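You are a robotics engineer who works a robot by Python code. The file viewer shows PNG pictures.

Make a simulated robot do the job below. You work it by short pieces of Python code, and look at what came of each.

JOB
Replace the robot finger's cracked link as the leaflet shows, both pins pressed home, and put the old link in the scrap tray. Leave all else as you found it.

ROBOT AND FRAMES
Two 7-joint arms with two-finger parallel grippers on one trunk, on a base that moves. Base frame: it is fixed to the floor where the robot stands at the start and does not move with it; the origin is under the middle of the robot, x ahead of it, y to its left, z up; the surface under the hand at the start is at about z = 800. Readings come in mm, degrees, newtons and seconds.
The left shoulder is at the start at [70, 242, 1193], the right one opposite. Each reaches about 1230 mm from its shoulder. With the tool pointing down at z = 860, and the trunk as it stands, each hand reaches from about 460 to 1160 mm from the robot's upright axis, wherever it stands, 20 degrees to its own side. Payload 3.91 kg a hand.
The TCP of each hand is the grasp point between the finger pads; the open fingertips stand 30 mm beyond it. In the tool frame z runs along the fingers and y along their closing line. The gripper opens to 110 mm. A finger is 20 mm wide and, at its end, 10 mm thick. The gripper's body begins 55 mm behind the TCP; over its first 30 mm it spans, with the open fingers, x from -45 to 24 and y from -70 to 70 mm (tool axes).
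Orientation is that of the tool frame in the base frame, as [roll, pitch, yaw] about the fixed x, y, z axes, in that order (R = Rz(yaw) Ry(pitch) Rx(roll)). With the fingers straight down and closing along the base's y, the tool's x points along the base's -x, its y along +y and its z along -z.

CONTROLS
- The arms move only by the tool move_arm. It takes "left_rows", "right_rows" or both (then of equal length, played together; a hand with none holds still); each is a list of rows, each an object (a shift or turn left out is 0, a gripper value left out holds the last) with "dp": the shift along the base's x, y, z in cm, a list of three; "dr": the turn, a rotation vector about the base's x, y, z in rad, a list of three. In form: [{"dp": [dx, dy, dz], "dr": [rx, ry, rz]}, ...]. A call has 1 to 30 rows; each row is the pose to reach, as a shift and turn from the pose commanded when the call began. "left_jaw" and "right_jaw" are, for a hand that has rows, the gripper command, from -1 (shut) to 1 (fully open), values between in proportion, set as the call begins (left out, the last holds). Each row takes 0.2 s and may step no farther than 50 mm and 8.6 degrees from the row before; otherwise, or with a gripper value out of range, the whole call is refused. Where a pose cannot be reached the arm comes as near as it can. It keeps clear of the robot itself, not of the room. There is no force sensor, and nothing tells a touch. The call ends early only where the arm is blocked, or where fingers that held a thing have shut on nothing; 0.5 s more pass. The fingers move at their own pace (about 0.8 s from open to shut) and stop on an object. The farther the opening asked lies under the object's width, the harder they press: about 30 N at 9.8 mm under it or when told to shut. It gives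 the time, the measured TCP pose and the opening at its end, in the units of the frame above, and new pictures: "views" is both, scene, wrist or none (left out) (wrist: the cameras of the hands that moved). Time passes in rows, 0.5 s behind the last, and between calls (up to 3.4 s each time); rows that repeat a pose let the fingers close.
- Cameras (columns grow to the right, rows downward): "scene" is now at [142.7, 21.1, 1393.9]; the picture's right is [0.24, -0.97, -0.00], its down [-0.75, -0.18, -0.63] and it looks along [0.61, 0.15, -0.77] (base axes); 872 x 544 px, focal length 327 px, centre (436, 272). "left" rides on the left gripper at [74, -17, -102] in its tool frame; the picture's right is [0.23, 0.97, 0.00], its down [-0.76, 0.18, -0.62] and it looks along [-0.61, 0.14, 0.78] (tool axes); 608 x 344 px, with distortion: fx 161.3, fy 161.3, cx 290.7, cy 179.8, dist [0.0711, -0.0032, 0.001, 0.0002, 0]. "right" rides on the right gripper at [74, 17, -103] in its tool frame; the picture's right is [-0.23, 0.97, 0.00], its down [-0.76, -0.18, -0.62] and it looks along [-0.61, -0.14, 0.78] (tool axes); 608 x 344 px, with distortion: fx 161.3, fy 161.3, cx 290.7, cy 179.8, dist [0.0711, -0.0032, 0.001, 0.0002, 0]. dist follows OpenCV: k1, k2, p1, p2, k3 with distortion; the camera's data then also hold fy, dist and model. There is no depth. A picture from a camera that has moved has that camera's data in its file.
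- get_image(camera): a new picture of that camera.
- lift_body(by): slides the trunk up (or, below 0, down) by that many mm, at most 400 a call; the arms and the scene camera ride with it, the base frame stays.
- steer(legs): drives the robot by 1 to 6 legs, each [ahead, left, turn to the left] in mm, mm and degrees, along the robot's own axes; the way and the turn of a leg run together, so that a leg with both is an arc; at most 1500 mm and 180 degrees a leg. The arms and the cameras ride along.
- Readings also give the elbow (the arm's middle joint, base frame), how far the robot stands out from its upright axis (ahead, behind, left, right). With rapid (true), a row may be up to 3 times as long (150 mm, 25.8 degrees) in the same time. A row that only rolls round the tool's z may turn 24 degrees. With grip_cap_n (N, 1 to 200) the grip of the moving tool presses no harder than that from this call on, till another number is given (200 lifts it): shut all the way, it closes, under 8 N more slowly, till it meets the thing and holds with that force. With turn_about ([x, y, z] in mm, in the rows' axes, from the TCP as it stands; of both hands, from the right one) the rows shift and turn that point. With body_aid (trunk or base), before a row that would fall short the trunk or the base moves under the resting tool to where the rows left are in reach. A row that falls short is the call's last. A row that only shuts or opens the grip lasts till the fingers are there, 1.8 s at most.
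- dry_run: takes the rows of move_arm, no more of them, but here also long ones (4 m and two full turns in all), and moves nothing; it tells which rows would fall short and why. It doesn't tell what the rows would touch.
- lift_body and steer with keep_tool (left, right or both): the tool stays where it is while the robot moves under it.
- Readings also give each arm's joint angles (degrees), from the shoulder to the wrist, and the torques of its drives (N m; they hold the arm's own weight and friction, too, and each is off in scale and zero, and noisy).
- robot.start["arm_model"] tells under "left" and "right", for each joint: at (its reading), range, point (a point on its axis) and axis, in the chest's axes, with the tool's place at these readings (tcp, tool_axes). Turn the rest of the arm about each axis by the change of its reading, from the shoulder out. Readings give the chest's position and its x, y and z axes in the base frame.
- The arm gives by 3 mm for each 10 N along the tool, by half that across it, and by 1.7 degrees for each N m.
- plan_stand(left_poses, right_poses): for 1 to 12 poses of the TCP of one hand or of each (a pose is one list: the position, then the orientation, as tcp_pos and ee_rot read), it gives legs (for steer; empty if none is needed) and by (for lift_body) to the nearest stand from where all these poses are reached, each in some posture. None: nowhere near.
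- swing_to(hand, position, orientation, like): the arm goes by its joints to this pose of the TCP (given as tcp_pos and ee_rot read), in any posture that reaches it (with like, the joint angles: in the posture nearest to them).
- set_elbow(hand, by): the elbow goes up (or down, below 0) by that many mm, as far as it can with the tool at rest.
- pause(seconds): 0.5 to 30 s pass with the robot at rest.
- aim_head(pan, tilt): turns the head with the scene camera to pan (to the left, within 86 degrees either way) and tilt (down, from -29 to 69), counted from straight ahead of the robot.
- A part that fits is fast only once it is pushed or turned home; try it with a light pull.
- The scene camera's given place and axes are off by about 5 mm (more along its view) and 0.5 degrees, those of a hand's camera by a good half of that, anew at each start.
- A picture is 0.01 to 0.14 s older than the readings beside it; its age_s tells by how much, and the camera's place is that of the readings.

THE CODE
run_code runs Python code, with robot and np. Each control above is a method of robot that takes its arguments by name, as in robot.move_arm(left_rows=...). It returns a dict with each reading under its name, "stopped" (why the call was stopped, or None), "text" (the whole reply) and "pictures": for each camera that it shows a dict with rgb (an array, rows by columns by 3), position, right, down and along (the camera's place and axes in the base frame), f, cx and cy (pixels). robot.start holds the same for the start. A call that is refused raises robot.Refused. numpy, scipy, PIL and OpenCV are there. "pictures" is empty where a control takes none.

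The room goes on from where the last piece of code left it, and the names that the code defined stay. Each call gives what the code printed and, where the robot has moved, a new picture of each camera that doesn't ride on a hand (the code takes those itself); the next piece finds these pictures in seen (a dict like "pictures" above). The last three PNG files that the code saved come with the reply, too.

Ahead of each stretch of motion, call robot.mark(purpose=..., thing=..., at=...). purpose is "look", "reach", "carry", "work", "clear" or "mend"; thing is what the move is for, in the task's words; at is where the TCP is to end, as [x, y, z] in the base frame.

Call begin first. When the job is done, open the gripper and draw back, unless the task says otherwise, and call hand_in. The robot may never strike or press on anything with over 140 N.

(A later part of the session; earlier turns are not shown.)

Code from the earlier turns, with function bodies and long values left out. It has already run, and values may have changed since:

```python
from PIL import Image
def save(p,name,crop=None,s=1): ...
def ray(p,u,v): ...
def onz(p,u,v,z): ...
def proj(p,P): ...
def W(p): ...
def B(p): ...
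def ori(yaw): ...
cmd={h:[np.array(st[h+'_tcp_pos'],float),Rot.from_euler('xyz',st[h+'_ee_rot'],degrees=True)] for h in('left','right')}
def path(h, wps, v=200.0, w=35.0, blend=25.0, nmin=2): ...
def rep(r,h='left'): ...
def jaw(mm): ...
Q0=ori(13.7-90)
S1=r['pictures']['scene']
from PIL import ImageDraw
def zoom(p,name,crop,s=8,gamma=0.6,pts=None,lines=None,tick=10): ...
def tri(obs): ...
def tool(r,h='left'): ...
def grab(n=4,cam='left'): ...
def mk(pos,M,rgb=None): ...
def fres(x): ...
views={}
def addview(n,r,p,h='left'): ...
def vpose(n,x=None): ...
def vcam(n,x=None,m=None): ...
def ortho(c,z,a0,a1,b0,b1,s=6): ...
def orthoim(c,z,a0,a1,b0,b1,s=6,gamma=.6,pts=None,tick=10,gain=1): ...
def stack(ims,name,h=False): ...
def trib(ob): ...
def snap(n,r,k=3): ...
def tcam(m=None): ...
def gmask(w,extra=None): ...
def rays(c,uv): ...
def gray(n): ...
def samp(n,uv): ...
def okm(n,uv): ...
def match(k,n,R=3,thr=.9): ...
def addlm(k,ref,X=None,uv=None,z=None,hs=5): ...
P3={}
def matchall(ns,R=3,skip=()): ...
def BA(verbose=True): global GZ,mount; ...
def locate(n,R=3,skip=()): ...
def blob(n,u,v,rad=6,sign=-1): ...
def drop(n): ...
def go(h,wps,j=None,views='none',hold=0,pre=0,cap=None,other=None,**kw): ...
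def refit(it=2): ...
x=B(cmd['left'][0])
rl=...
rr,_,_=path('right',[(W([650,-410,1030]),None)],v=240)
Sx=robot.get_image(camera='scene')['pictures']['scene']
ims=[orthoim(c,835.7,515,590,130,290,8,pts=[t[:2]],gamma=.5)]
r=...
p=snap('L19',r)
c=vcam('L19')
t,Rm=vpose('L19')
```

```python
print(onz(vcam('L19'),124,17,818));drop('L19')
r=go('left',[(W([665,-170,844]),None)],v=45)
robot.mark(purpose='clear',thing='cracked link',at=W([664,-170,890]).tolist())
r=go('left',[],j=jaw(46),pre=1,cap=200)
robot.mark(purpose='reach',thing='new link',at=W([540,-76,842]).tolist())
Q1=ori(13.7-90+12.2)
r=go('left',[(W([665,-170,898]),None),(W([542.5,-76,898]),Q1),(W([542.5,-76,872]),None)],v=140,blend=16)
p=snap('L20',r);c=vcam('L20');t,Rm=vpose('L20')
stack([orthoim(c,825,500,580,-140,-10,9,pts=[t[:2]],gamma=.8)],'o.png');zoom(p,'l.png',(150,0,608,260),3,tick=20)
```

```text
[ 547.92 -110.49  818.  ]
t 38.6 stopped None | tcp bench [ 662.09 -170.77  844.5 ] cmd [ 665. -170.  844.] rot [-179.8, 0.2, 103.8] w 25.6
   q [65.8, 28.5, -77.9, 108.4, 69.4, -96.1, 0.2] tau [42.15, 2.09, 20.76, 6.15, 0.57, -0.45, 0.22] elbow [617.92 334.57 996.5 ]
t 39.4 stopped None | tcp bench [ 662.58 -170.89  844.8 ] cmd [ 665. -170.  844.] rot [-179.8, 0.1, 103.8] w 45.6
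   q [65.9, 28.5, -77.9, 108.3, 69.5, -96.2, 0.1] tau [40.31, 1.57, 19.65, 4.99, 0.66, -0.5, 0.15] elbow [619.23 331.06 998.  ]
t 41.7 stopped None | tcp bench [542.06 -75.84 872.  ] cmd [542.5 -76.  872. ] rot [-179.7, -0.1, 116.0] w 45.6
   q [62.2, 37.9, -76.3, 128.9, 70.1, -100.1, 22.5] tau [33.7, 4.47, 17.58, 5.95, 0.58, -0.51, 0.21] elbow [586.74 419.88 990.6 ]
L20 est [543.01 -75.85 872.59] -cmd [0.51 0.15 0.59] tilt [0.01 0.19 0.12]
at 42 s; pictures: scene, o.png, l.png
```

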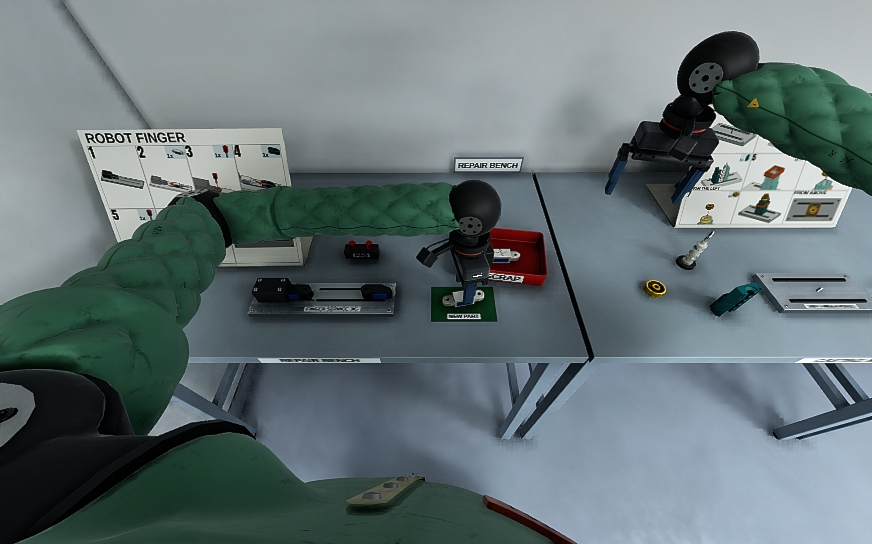

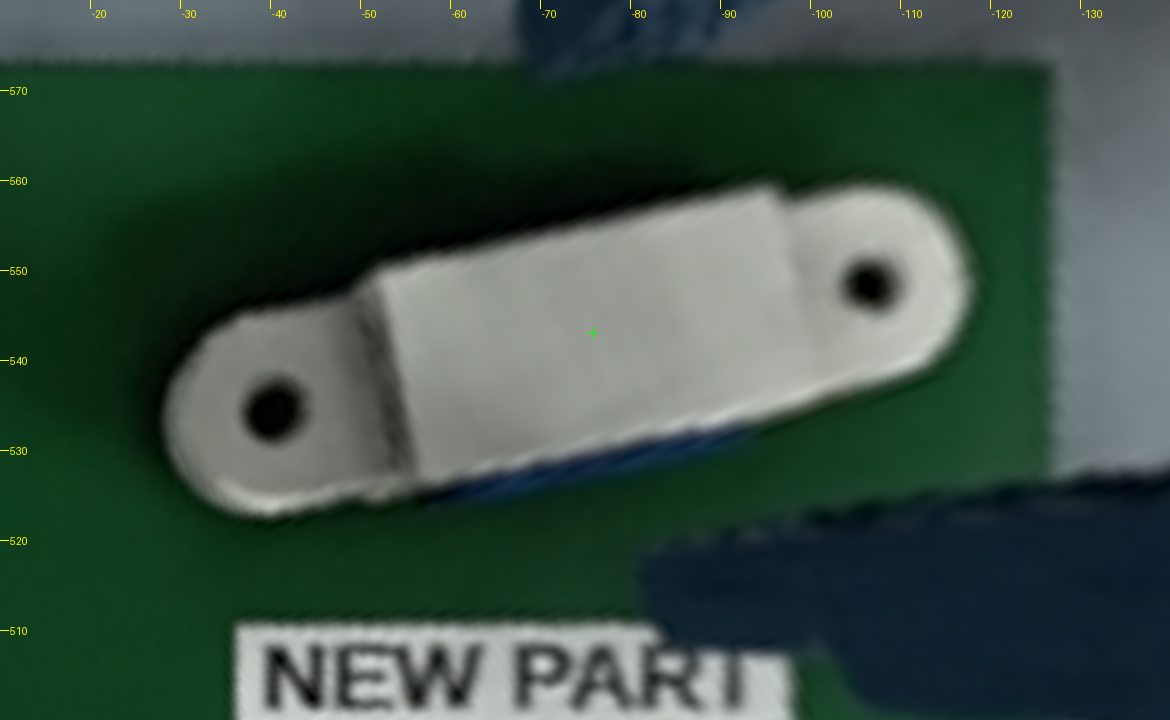

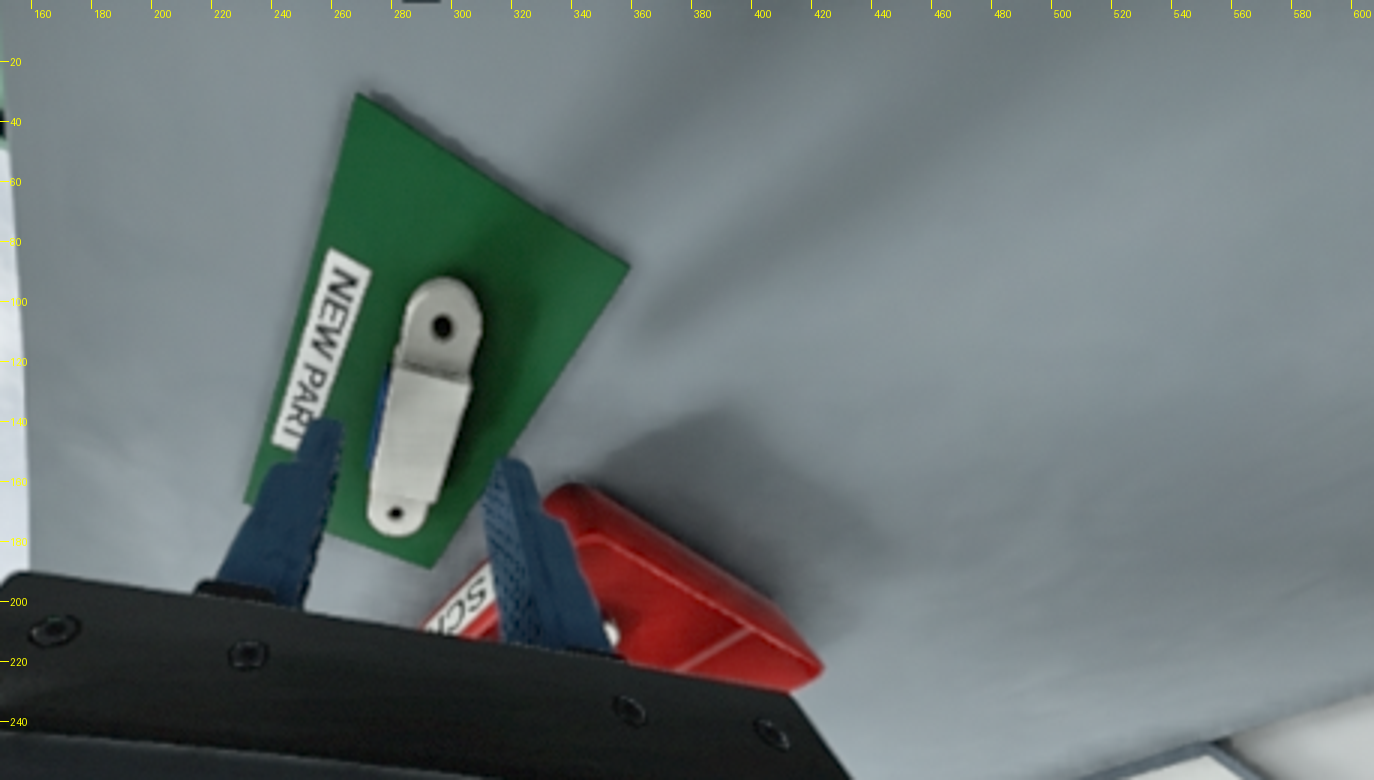

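```python
drop('L20')
r=go('left',[(W([542,-76.8,841.3]),None)],v=70)
r=go('left',[],j=-1,pre=1,cap=25)
p=snap('L21',r)
def toolortho(rgb,z,x0=-55,x1=60,y0=-25,y1=25,s=10,gamma=.7,pts=None,gain=1):
    # hand-fixed top view: 'a' = tool y, 'b' = tool x, height = -tool z
    T=np.array([[0,1,0],[1,0,0],[0,0,-1.]]);c=tcam()
    c2=mk(T@c['position'],T@np.stack([c['right'],c['down'],c['along']],1),rgb)
    return orthoim(c2,-z,y0,y1,x0,x1,s,gamma=gamma,pts=pts or [(0,0)],tick=5,gain=gain)
stack([toolortho(views['L18']['rgb'],16.8),toolortho(p['rgb'],16.8)],'o.png')
for n in('L18','L21'):
    a=blob(n,299.7,119.6,5.5);b=blob(n,281.5,187,4);print(n,np.array(a),np.array(b),onz(tcam(),*a,24),onz(tcam(),*b,24))
```

```text
t 42.9 stopped None | tcp bench [539.52 -77.38 841.8 ] cmd [542.  -76.8 841.3] rot [-179.7, -0.1, 116.0] w 45.6
   q [60.2, 38.0, -77.8, 128.1, 67.1, -98.5, 21.8] tau [33.51, 5.24, 17.39, 7.38, 0.5, -0.61, 0.25] elbow [580.81 422.15 977.1 ]
t 44.0 stopped None | tcp bench [539.56 -75.95 841.9 ] cmd [542.  -76.8 841.3] rot [179.8, -0.2, 116.0] w 25.5
   q [60.3, 37.9, -78.0, 128.1, 66.8, -98.8, 21.9] tau [33.32, 5.19, 17.51, 6.74, 0.59, -0.52, 0.13] elbow [578.47 420.15 976.9 ]
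L21 est [539.67 -76.29 842.29] -cmd [-2.33  0.51  0.99] tilt [ 0.22 -0.19  0.04]
L18 [300.14 120.26] [282.11 187.45] [35.1   1.27 24.  ] [-35.34   1.34  24.  ]
L21 [300.09 121.09] [281.65 188.39] [34.49  1.4  24.  ] [-36.74   1.13  24.  ]
at 44 s; pictures: scene, o.png
```

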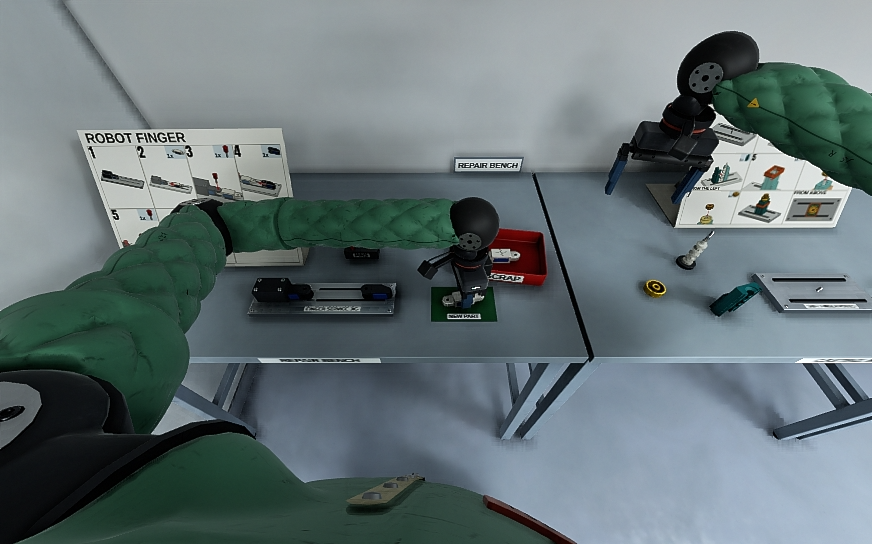

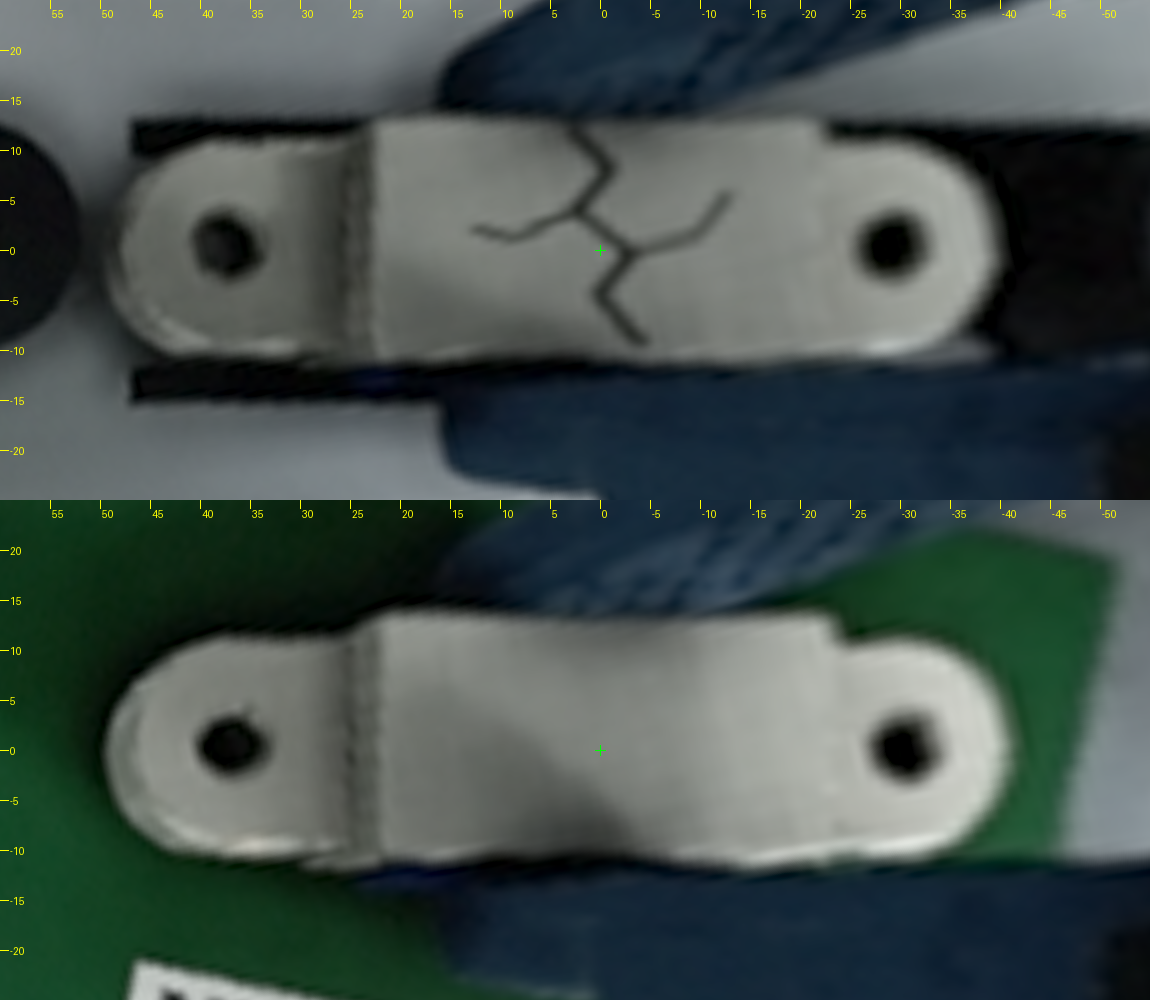

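```python
drop('L21')
robot.mark(purpose='carry',thing='new link to the jig',at=W([549.8,200,852]).tolist())
r=go('left',[(W([542,-76.8,900]),None),(W([551,199.5,900]),Q0),(W([551,199.5,871]),None)],v=160,blend=20)
p=snap('L22',r);views['L22']['extra']=views['L18']['extra'];SK=('h1','h2','rail1','rail2','crack')
t,Rm=locate('L22',skip=SK);c=vcam('L22')
stack([orthoim(c,835.7,515,590,130,290,8,pts=[t[:2]],gamma=.5),toolortho(p['rgb'],16)],'o.png')
n='L22';a=blob(n,299.7,119.6,5.5);b=blob(n,281.5,187,4);print(n,np.array(a),np.array(b),onz(tcam(),*a,24),onz(tcam(),*b,24))
```

```text
t 47.4 stopped None | tcp bench [548.89 198.76 871.1 ] cmd [551.  199.5 871. ] rot [180.0, 0.0, 104.0] w 25.5
   q [56.9, 74.4, -72.6, 139.1, 72.9, -86.7, -12.2] tau [19.98, 16.79, 16.5, 4.77, 0.6, -0.53, 0.17] elbow [ 398.1   678.42 1102.4 ]
L22 est [549.27 197.98 871.65] -cmd [-1.73 -1.52  0.65] tilt [-0.11 -0.04  0.3 ]
L22 6 rms 0.06 pos [549.63 198.39 872.03] -cmd [-1.37 -1.11  1.03] x [ 0.36  0.41  0.38  0.   -0.   -0.  ]
L22 [300.29 120.94] [281.64 188.35] [34.64  1.52 24.  ] [-36.69   1.11  24.  ]
at 47 s; pictures: scene, o.png
```

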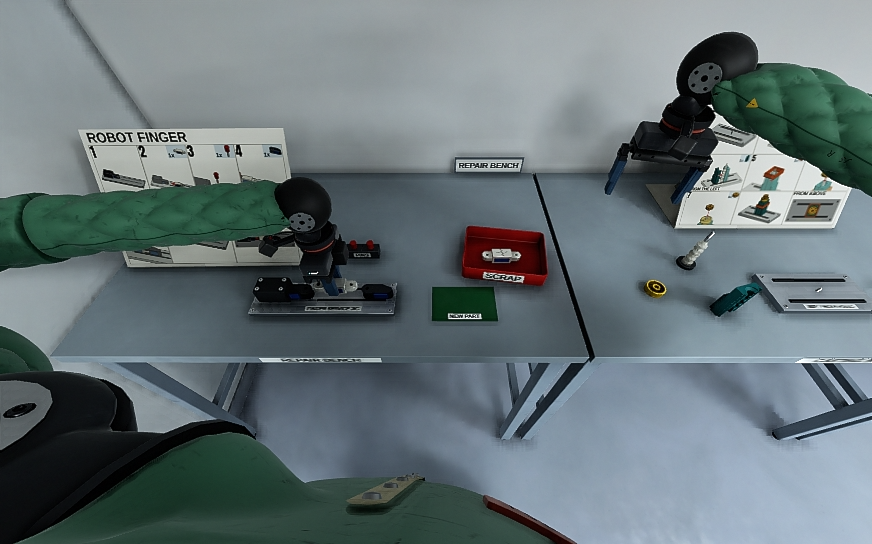

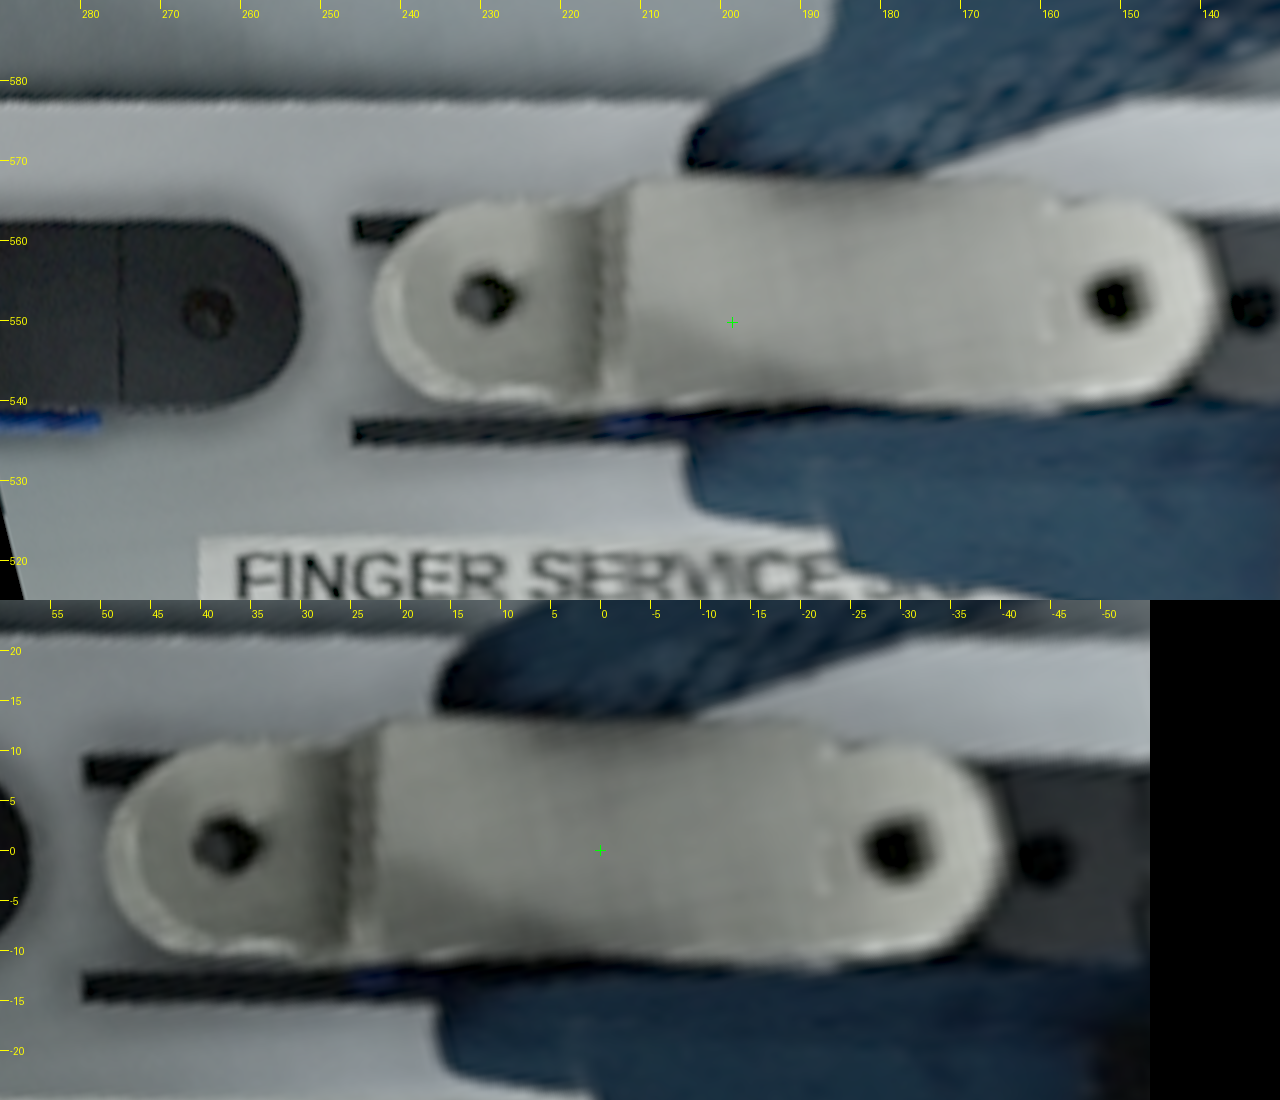

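```python
r=go('left',[(W([551.8,200.5,850.3]),None)],v=35)
p=snap('L23',r);views['L23']['extra']=views['L18']['extra']
t,Rm=locate('L23',skip=SK);c=vcam('L23')
stack([orthoim(vcam('L18'),835.7,515,590,130,290,8,gamma=.5),orthoim(c,835.7,515,590,130,290,8,pts=[t[:2]],gamma=.5)],'o.png')
for n in('L18','L23'):
    a=blob(n,299.7,119.6,5.5);b=blob(n,281.5,187,4);print(n,np.array(a),np.array(b),onz(vcam(n),*a,828.5),onz(vcam(n),*b,828.5))
```

```text
t 48.7 stopped None | tcp bench [549.39 200.38 851.  ] cmd [551.8 200.5 850.3] rot [180.0, 0.0, 104.0] w 25.5
   q [55.2, 74.1, -73.5, 138.2, 70.7, -85.2, -12.5] tau [19.33, 17.41, 16.47, 5.14, 0.55, -0.67, 0.2] elbow [ 396.45  678.41 1098.7 ]
L23 est [550.39 199.53 851.31] -cmd [-1.41 -0.97  1.01] tilt [-0.11 -0.05  0.33]
L23 5 rms 0.05 pos [550.31 199.41 851.68] -cmd [-1.49 -1.09  1.38] x [-0.07 -0.12  0.37 -0.    0.    0.01]
L18 [300.14 120.26] [282.11 187.45] [550.89 235.3  828.5 ] [551.23 164.63 828.5 ]
L23 [300.28 120.91] [281.69 188.38] [551.51 234.32 828.5 ] [551.61 163.32 828.5 ]
at 49 s; pictures: scene, o.png
```

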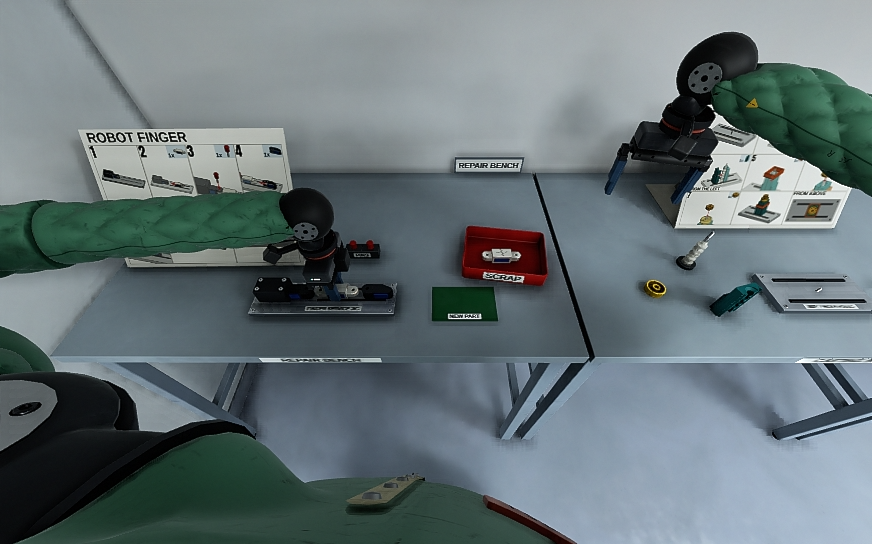

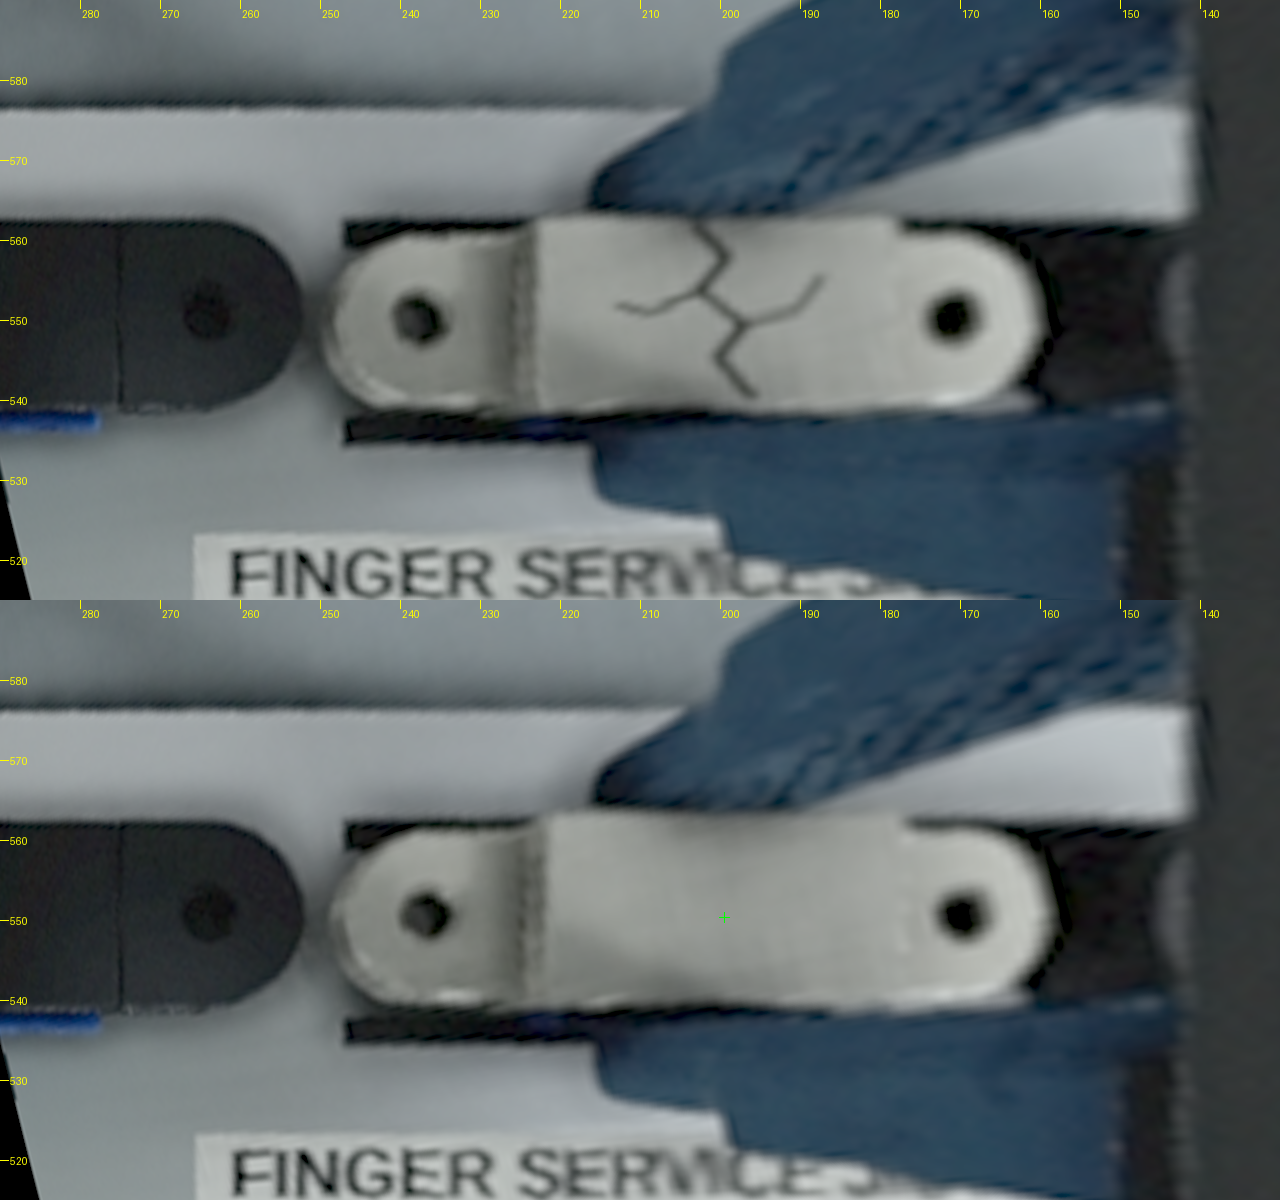

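```python
robot.mark(purpose='work',thing='slide the new link into the base fork',at=W([549.8,228.8,851.7]).tolist())
r=go('left',[(W([551.2,229.8,850.3]),None)],v=30)
p=snap('L24',r);views['L24']['extra']=views['L17']['extra']
t,Rm=locate('L24',skip=SK+('bh',));c=vcam('L24')
stack([orthoim(vcam('L17'),835.7,520,580,170,290,10,gamma=.45),orthoim(c,835.7,520,580,170,290,10,pts=[t[:2]],gamma=.45)],'o.png')
for n in('L16','L17','L24'):
    b=blob(n,*proj(vcam(n),[551,193.5,828.5])[0],4);print(n,np.array(b),onz(vcam(n),*b,828.5))
```

```text
t 50.1 stopped None | tcp bench [548.15 229.09 851.2 ] cmd [551.2 229.8 850.3] rot [179.9, 0.0, 104.0] w 25.5
   q [54.3, 78.0, -73.3, 138.4, 71.1, -83.0, -15.6] tau [16.6, 18.21, 16.05, 5.53, 0.99, -0.74, 0.19] elbow [ 369.96  695.57 1115.9 ]
L24 est [548.69 228.42 851.41] -cmd [-2.51 -1.38  1.11] tilt [-0.1  -0.15  0.31]
L24 4 rms 0.12 pos [549.29 228.86 852.16] -cmd [-1.91 -0.94  1.86] x [ 0.6   0.44  0.75 -0.03 -0.01  0.05]
L16 [283.38 188.23] [551.37 193.47 828.5 ]
L17 [282.1  187.46] [551.46 192.9  828.5 ]
L24 [281.55 188.39] [550.58 192.26 828.5 ]
at 50 s; pictures: scene, o.png
```

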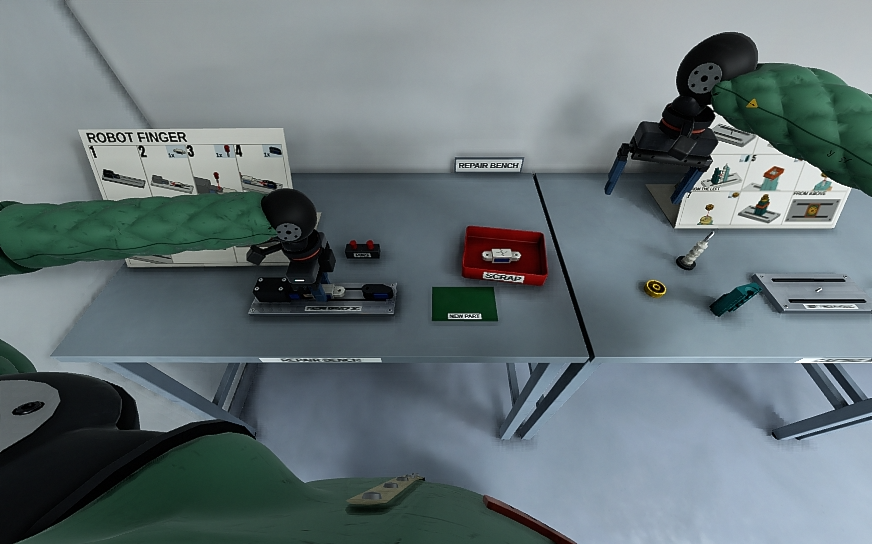

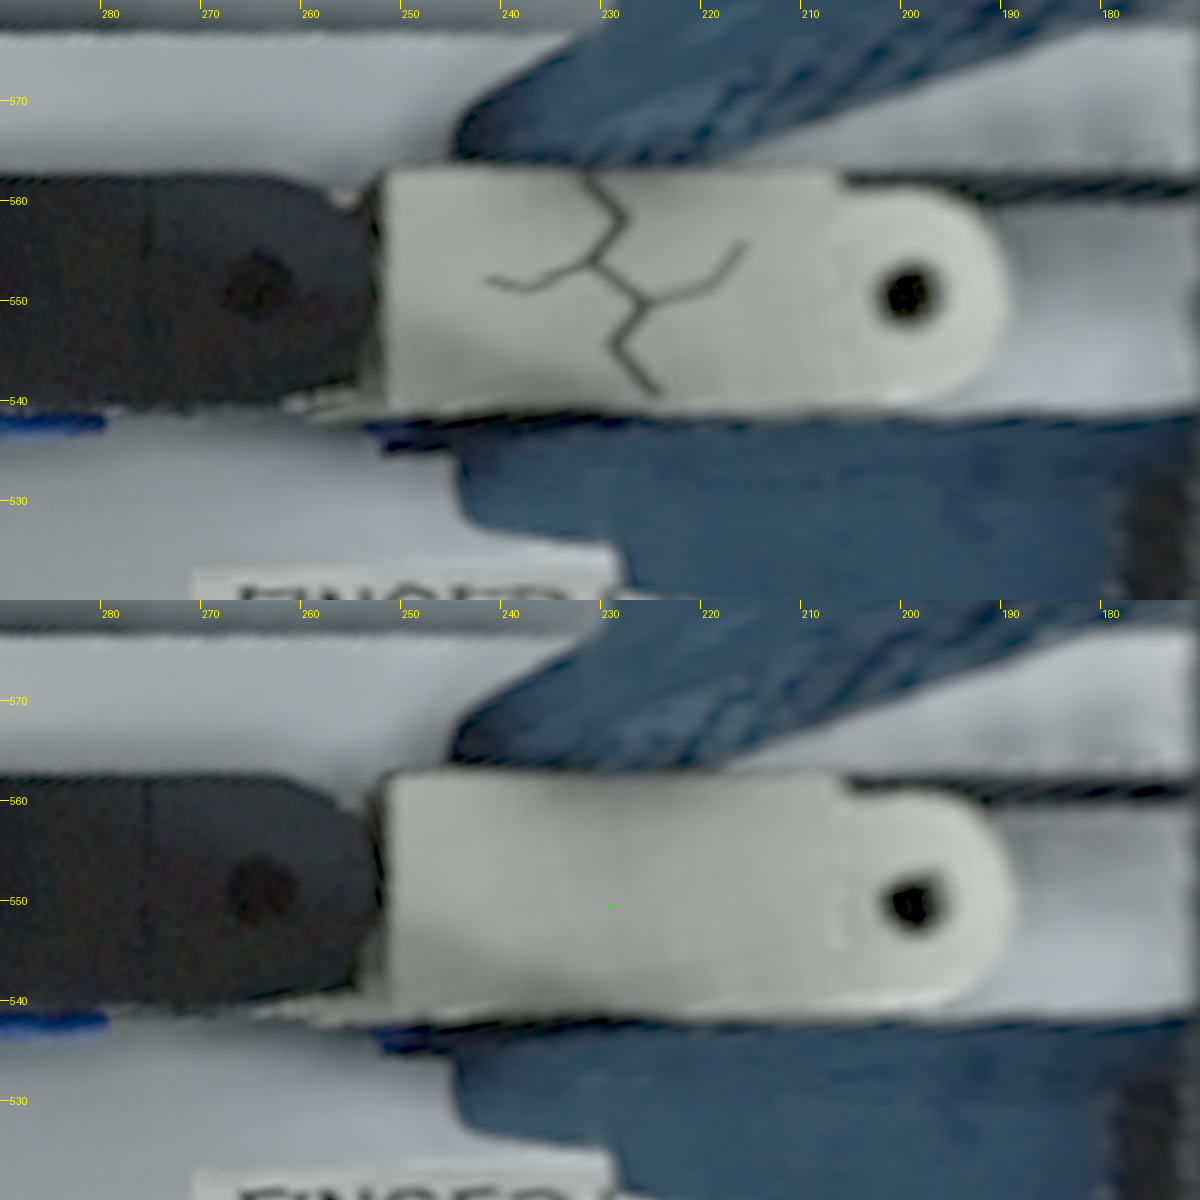

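```python
robot.mark(purpose='clear',thing='new link',at=W([550,229,885]).tolist())
r=go('left',[],j=jaw(38),pre=1,cap=200)
p=snap('L25',r);t,Rm=locate('L25',skip=SK+('bh',));c=vcam('L25');im1=orthoim(c,835.7,520,580,170,290,10,gamma=.45)
robot.mark(purpose='reach',thing='base pin in the pin block',at=W([681.1,184.1,861]).tolist())
r=go('left',[(W([551.2,229.8,892]),None),(W([682.3,184.7,892]),None),(W([682.3,184.7,860.5]),None)],v=140,blend=16)
p=snap('L26',r);c=vcam('L26');t,Rm=vpose('L26')
stack([im1,orthoim(c,841.7,655,705,120,230,10,pts=[t[:2]],gamma=.5)],'o.png')
```

```text
t 51.3 stopped None | tcp bench [548.2  229.29 851.  ] cmd [551.2 229.8 850.3] rot [180.0, 0.1, 104.0] w 37.8
   q [54.3, 78.0, -73.2, 138.3, 71.2, -82.9, -15.6] tau [18.19, 18.55, 16.54, 5.2, 0.76, -0.47, 0.14] elbow [ 369.96  695.57 1115.9 ]
L25 est [548.73 228.58 851.21] -cmd [-2.47 -1.22  0.91] tilt [-0.16 -0.04  0.32]
L25 4 rms 0.18 pos [549.37 229.14 852.05] -cmd [-1.83 -0.66  1.75] x [ 0.64  0.56  0.84 -0.04 -0.02  0.07]
t 53.5 stopped None | tcp bench [679.24 184.17 861.  ] cmd [682.3 184.7 860.5] rot [-179.9, 0.0, 104.0] w 37.8
   q [60.0, 66.7, -71.4, 123.0, 75.1, -88.2, -21.5] tau [26.54, 15.44, 19.44, 4.75, 0.57, -0.42, 0.19] elbow [ 451.67  634.27 1079.3 ]
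L26 est [680.13 184.26 862.21] -cmd [-2.17 -0.44  1.71] tilt [-0.12  0.05  0.29]
at 54 s; pictures: scene, o.png
```

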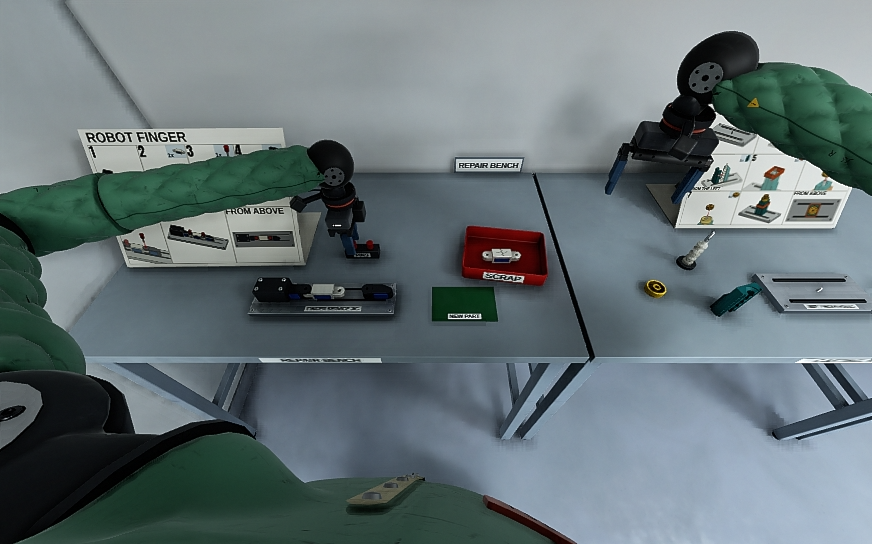

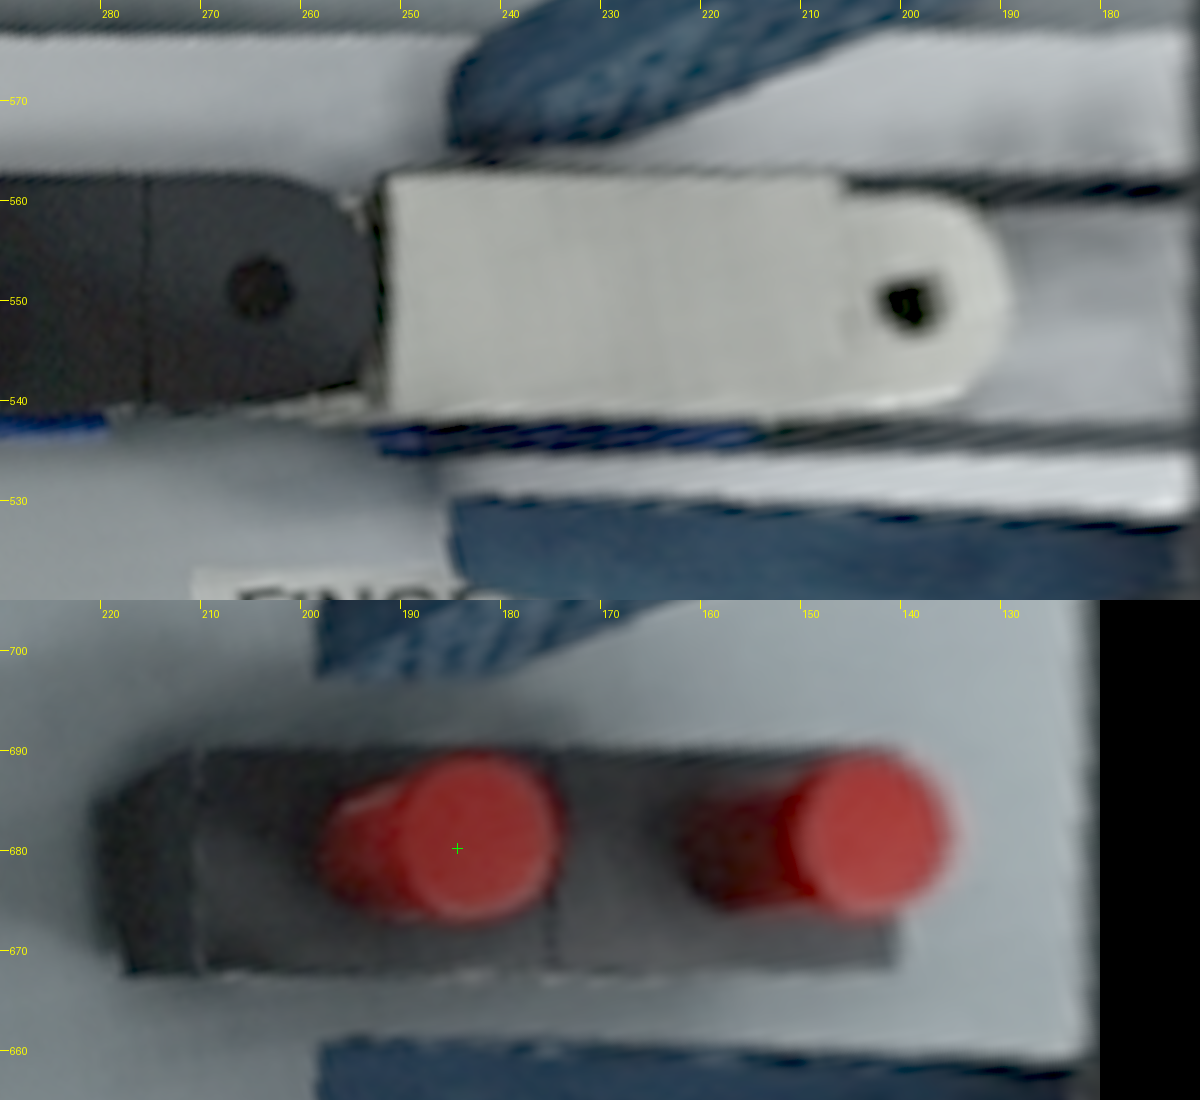

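```python
drop('L26')
r=go('left',[(W([683.2,183.9,860.5]),None)],j=-1,hold=2)
p=snap('L27',r);im1=toolortho(p['rgb'],20,-25,35,-15,15,16);drop('L27')
assert 12<r['left_gripper_width']<17
robot.mark(purpose='carry',thing='base pin to the base joint',at=W([550.7,263.6,900]).tolist())
r=go('left',[(W([683.2,183.9,912]),None),(W([552,264.3,912]),None),(W([552,264.3,900]),None)],v=90,blend=10)
p=snap('L28',r);t,Rm=locate('L28',skip=('h2','rail1','rail2','crack','bh'));c=vcam('L28')
stack([im1,toolortho(p['rgb'],20,-25,35,-15,15,16)],'o.png')
zoom(p,'l.png',(260,115,320,175),16,tick=5,pts=proj(c,[P3['bh'],t+Rm@[0,0.2,58.5],t+Rm@[0,0.2,20]]),gamma=.5)
print(t+Rm@[0,0.2,58.5],P3['bh'])
```

```text
t 54.9 stopped None | tcp bench [681.35 184.38 862.3 ] cmd [683.2 183.9 860.5] rot [-179.9, 0.0, 104.0] w 14.2
   q [60.0, 66.5, -71.4, 122.8, 75.1, -88.3, -21.5] tau [27.27, 14.76, 20.28, 4.73, 0.53, -0.29, 0.15] elbow [ 454.05  633.49 1077.6 ]
L27 est [681.23 183.6  862.23] -cmd [-1.97 -0.3   1.73] tilt [-0.06  0.04  0.32]
t 58.0 stopped None | tcp bench [551.06 262.15 901.7 ] cmd [552.  264.3 900. ] rot [-179.9, 0.2, 104.0] w 14.2
   q [57.1, 83.7, -69.9, 139.7, 77.9, -84.1, -20.1] tau [15.77, 17.88, 16.93, 3.48, 0.53, -0.57, 0.31] elbow [ 335.84  716.03 1152.8 ]
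L28 est [551.1  262.54 902.47] -cmd [-0.9  -1.76  2.47] tilt [-0.23  0.02  0.29]
L28 3 rms 0.09 pos [550.42 263.37 902.17] -cmd [-1.58 -0.93  2.17] x [-0.68  0.83 -0.31  0.01  0.01  0.  ]
[550.59 263.15 843.67] [550.7  263.64 835.69]
at 58 s; pictures: scene, o.png, l.png
```

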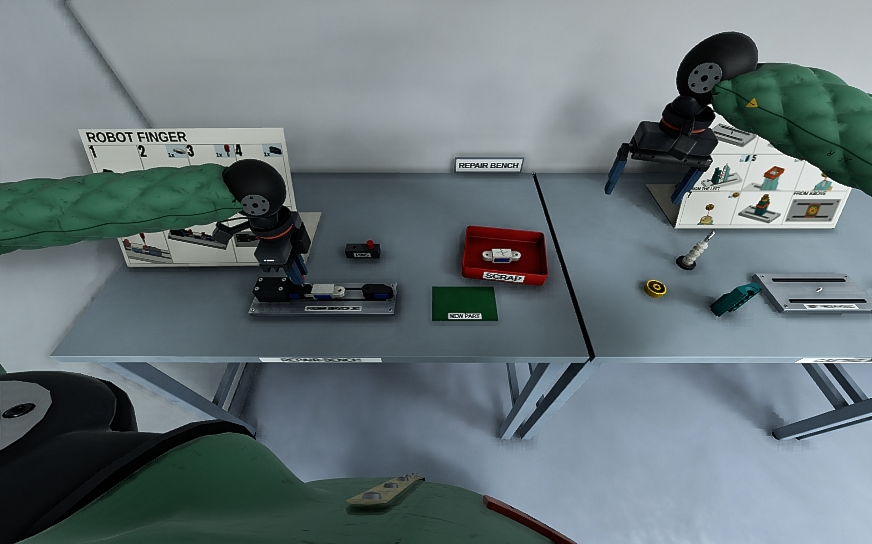

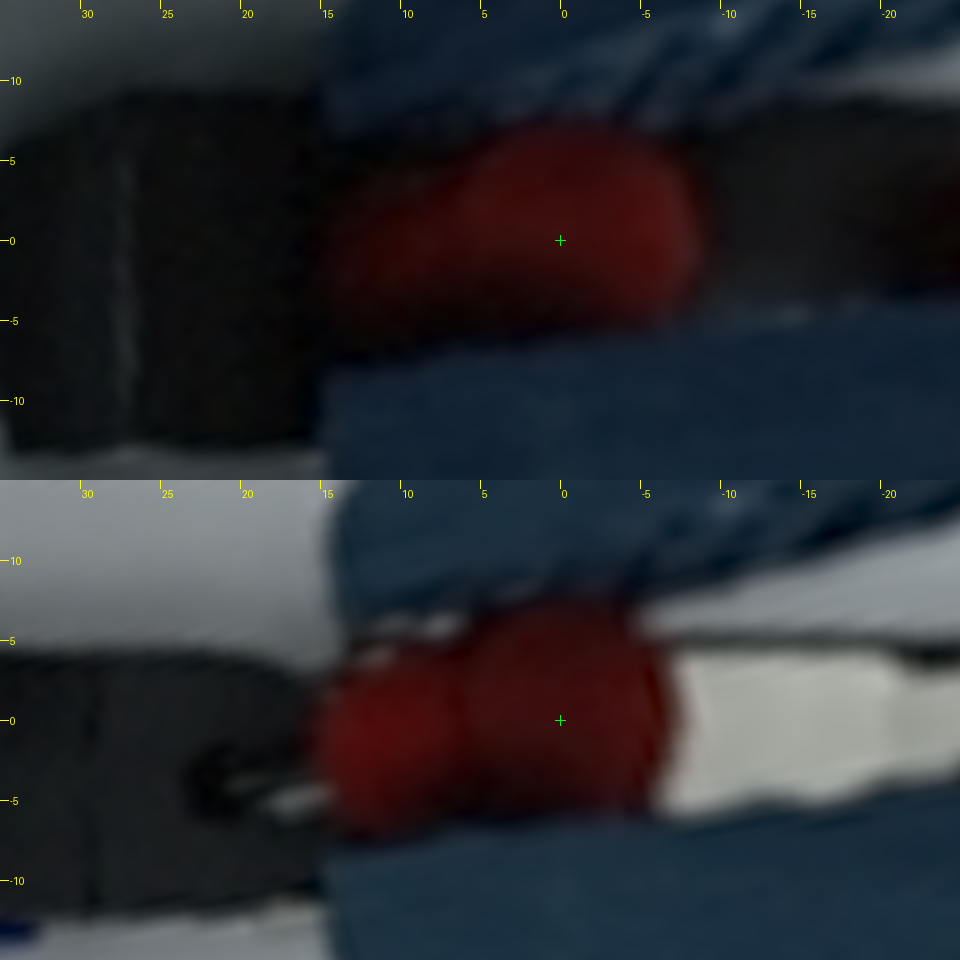

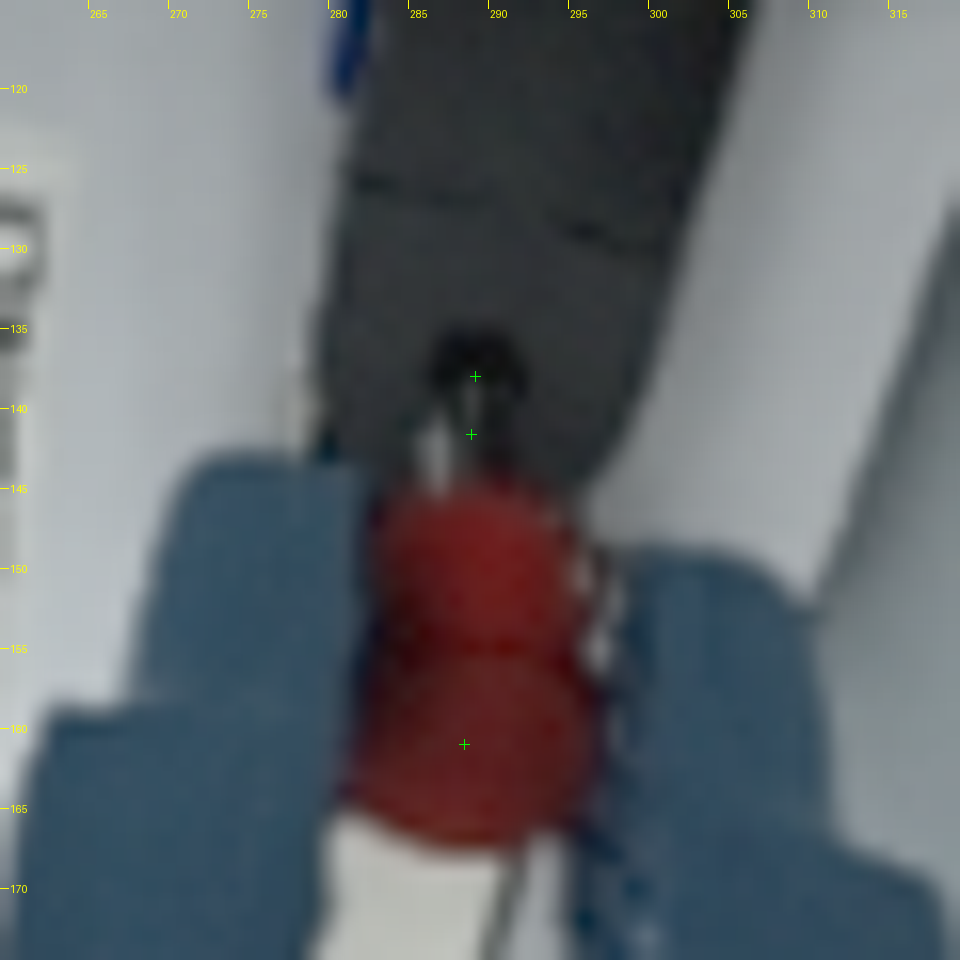

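```python
_,pp=grab(10)
def enh(rgb,crop=(276,128,303,172),s=11,lo=0,hi=110,pts=None):
    a=(np.clip((np.asarray(rgb,float)-lo)/(hi-lo),0,1)**.6*255).astype(np.uint8)
    im=Image.fromarray(a).crop(crop);im=im.resize((im.width*s,im.height*s),Image.BICUBIC);d=ImageDraw.Draw(im)
    for v in range(crop[1]//5*5+5,crop[3],5): y=(v-crop[1]+.5)*s;d.line([0,y,8,y],fill='yellow');d.text((10,y-5),str(v),fill='yellow')
    for u in range(crop[0]//5*5+5,crop[2],5): x=(u-crop[0]+.5)*s;d.line([x,0,x,8],fill='yellow');d.text((x,8),str(u),fill='yellow')
    if pts is not None:
        for u,v in pts: x=(u-crop[0]+.5)*s;y=(v-crop[1]+.5)*s;d.point([x,y],fill='lime')
    return im
def circ(x,y,z,R,n=60): a=np.linspace(0,2*np.pi,n);return np.stack([x+R*np.cos(a),y+R*np.sin(a),z+0*a],1)
def pinm(x,z,y=.2): return proj(tcam(),np.r_[circ(x,y,z,8),circ(x,y,z+16,8),circ(x,y,z+36,2.9,25),circ(x,y,z+39.5,1.5,15)])
L=[views[n]['rgb'] for n in('L5','L6','L13','L14')]+[pp['rgb']]
stack([enh(x) for x in L],'a.png',True)
stack([enh(x,pts=pinm(*m)) for x,m in zip(L,[(0,22.5),(0,22.5),(1.3,22),(1.3,22),(0,20.5)])],'b.png',True)
stack([Image.open('a.png'),Image.open('b.png')],'o.png')
import os;os.remove('a.png');os.remove('b.png')
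```

```text
at 58 s; pictures: o.png
```

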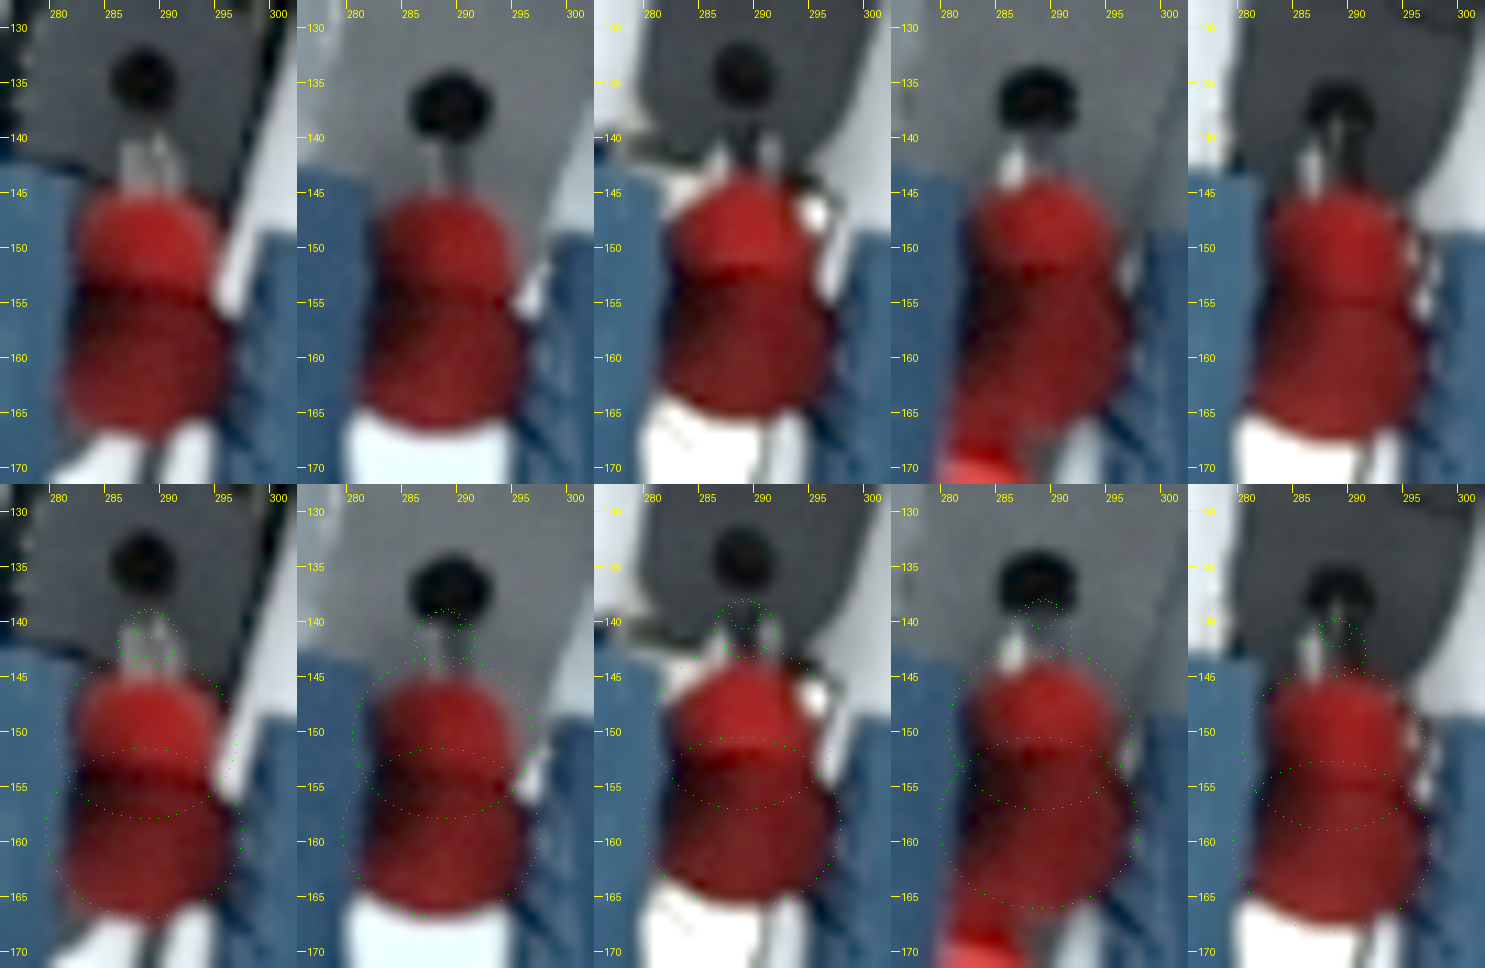

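```python
_,ps=grab(6,'scene')
robot.mark(purpose='work',thing='press the base pin home',at=W([550.7,263.5,872]).tolist())
r=go('left',[(W([552.2,264.2,880]),None)],v=20)
p=snap('L29',r,5);t,Rm=locate('L29',skip=('h2','rail1','rail2','crack','bh'));c=vcam('L29')
_,ps2=grab(6,'scene')
stack([enh(pp['rgb'],(268,120,310,185)),enh(p['rgb'],(268,120,310,185)),enh(views['L12']['rgb'],(268,120,310,185))],'o.png',True)
stack([enh(x['rgb'],(285,262,350,305),11,hi=200) for x in(ps,ps2)],'s.png',True)
```

```text
t 59.7 stopped None | tcp bench [550.08 264.44 882.  ] cmd [552.2 264.2 880. ] rot [-180.0, 0.1, 104.0] w 14.2
   q [55.4, 83.2, -71.0, 139.0, 75.6, -82.7, -20.0] tau [14.87, 17.71, 15.87, 3.45, 0.79, -0.42, 0.2] elbow [ 337.45  714.61 1147.5 ]
L29 est [551.22 263.7  882.11] -cmd [-0.98 -0.5   2.11] tilt [-0.14  0.    0.3 ]
L29 3 rms 0.05 pos [551.   263.71 881.95] -cmd [-1.2  -0.49  1.95] x [-0.22  0.01 -0.16  0.    0.01 -0.01]
at 60 s; pictures: scene, o.png, s.png
```

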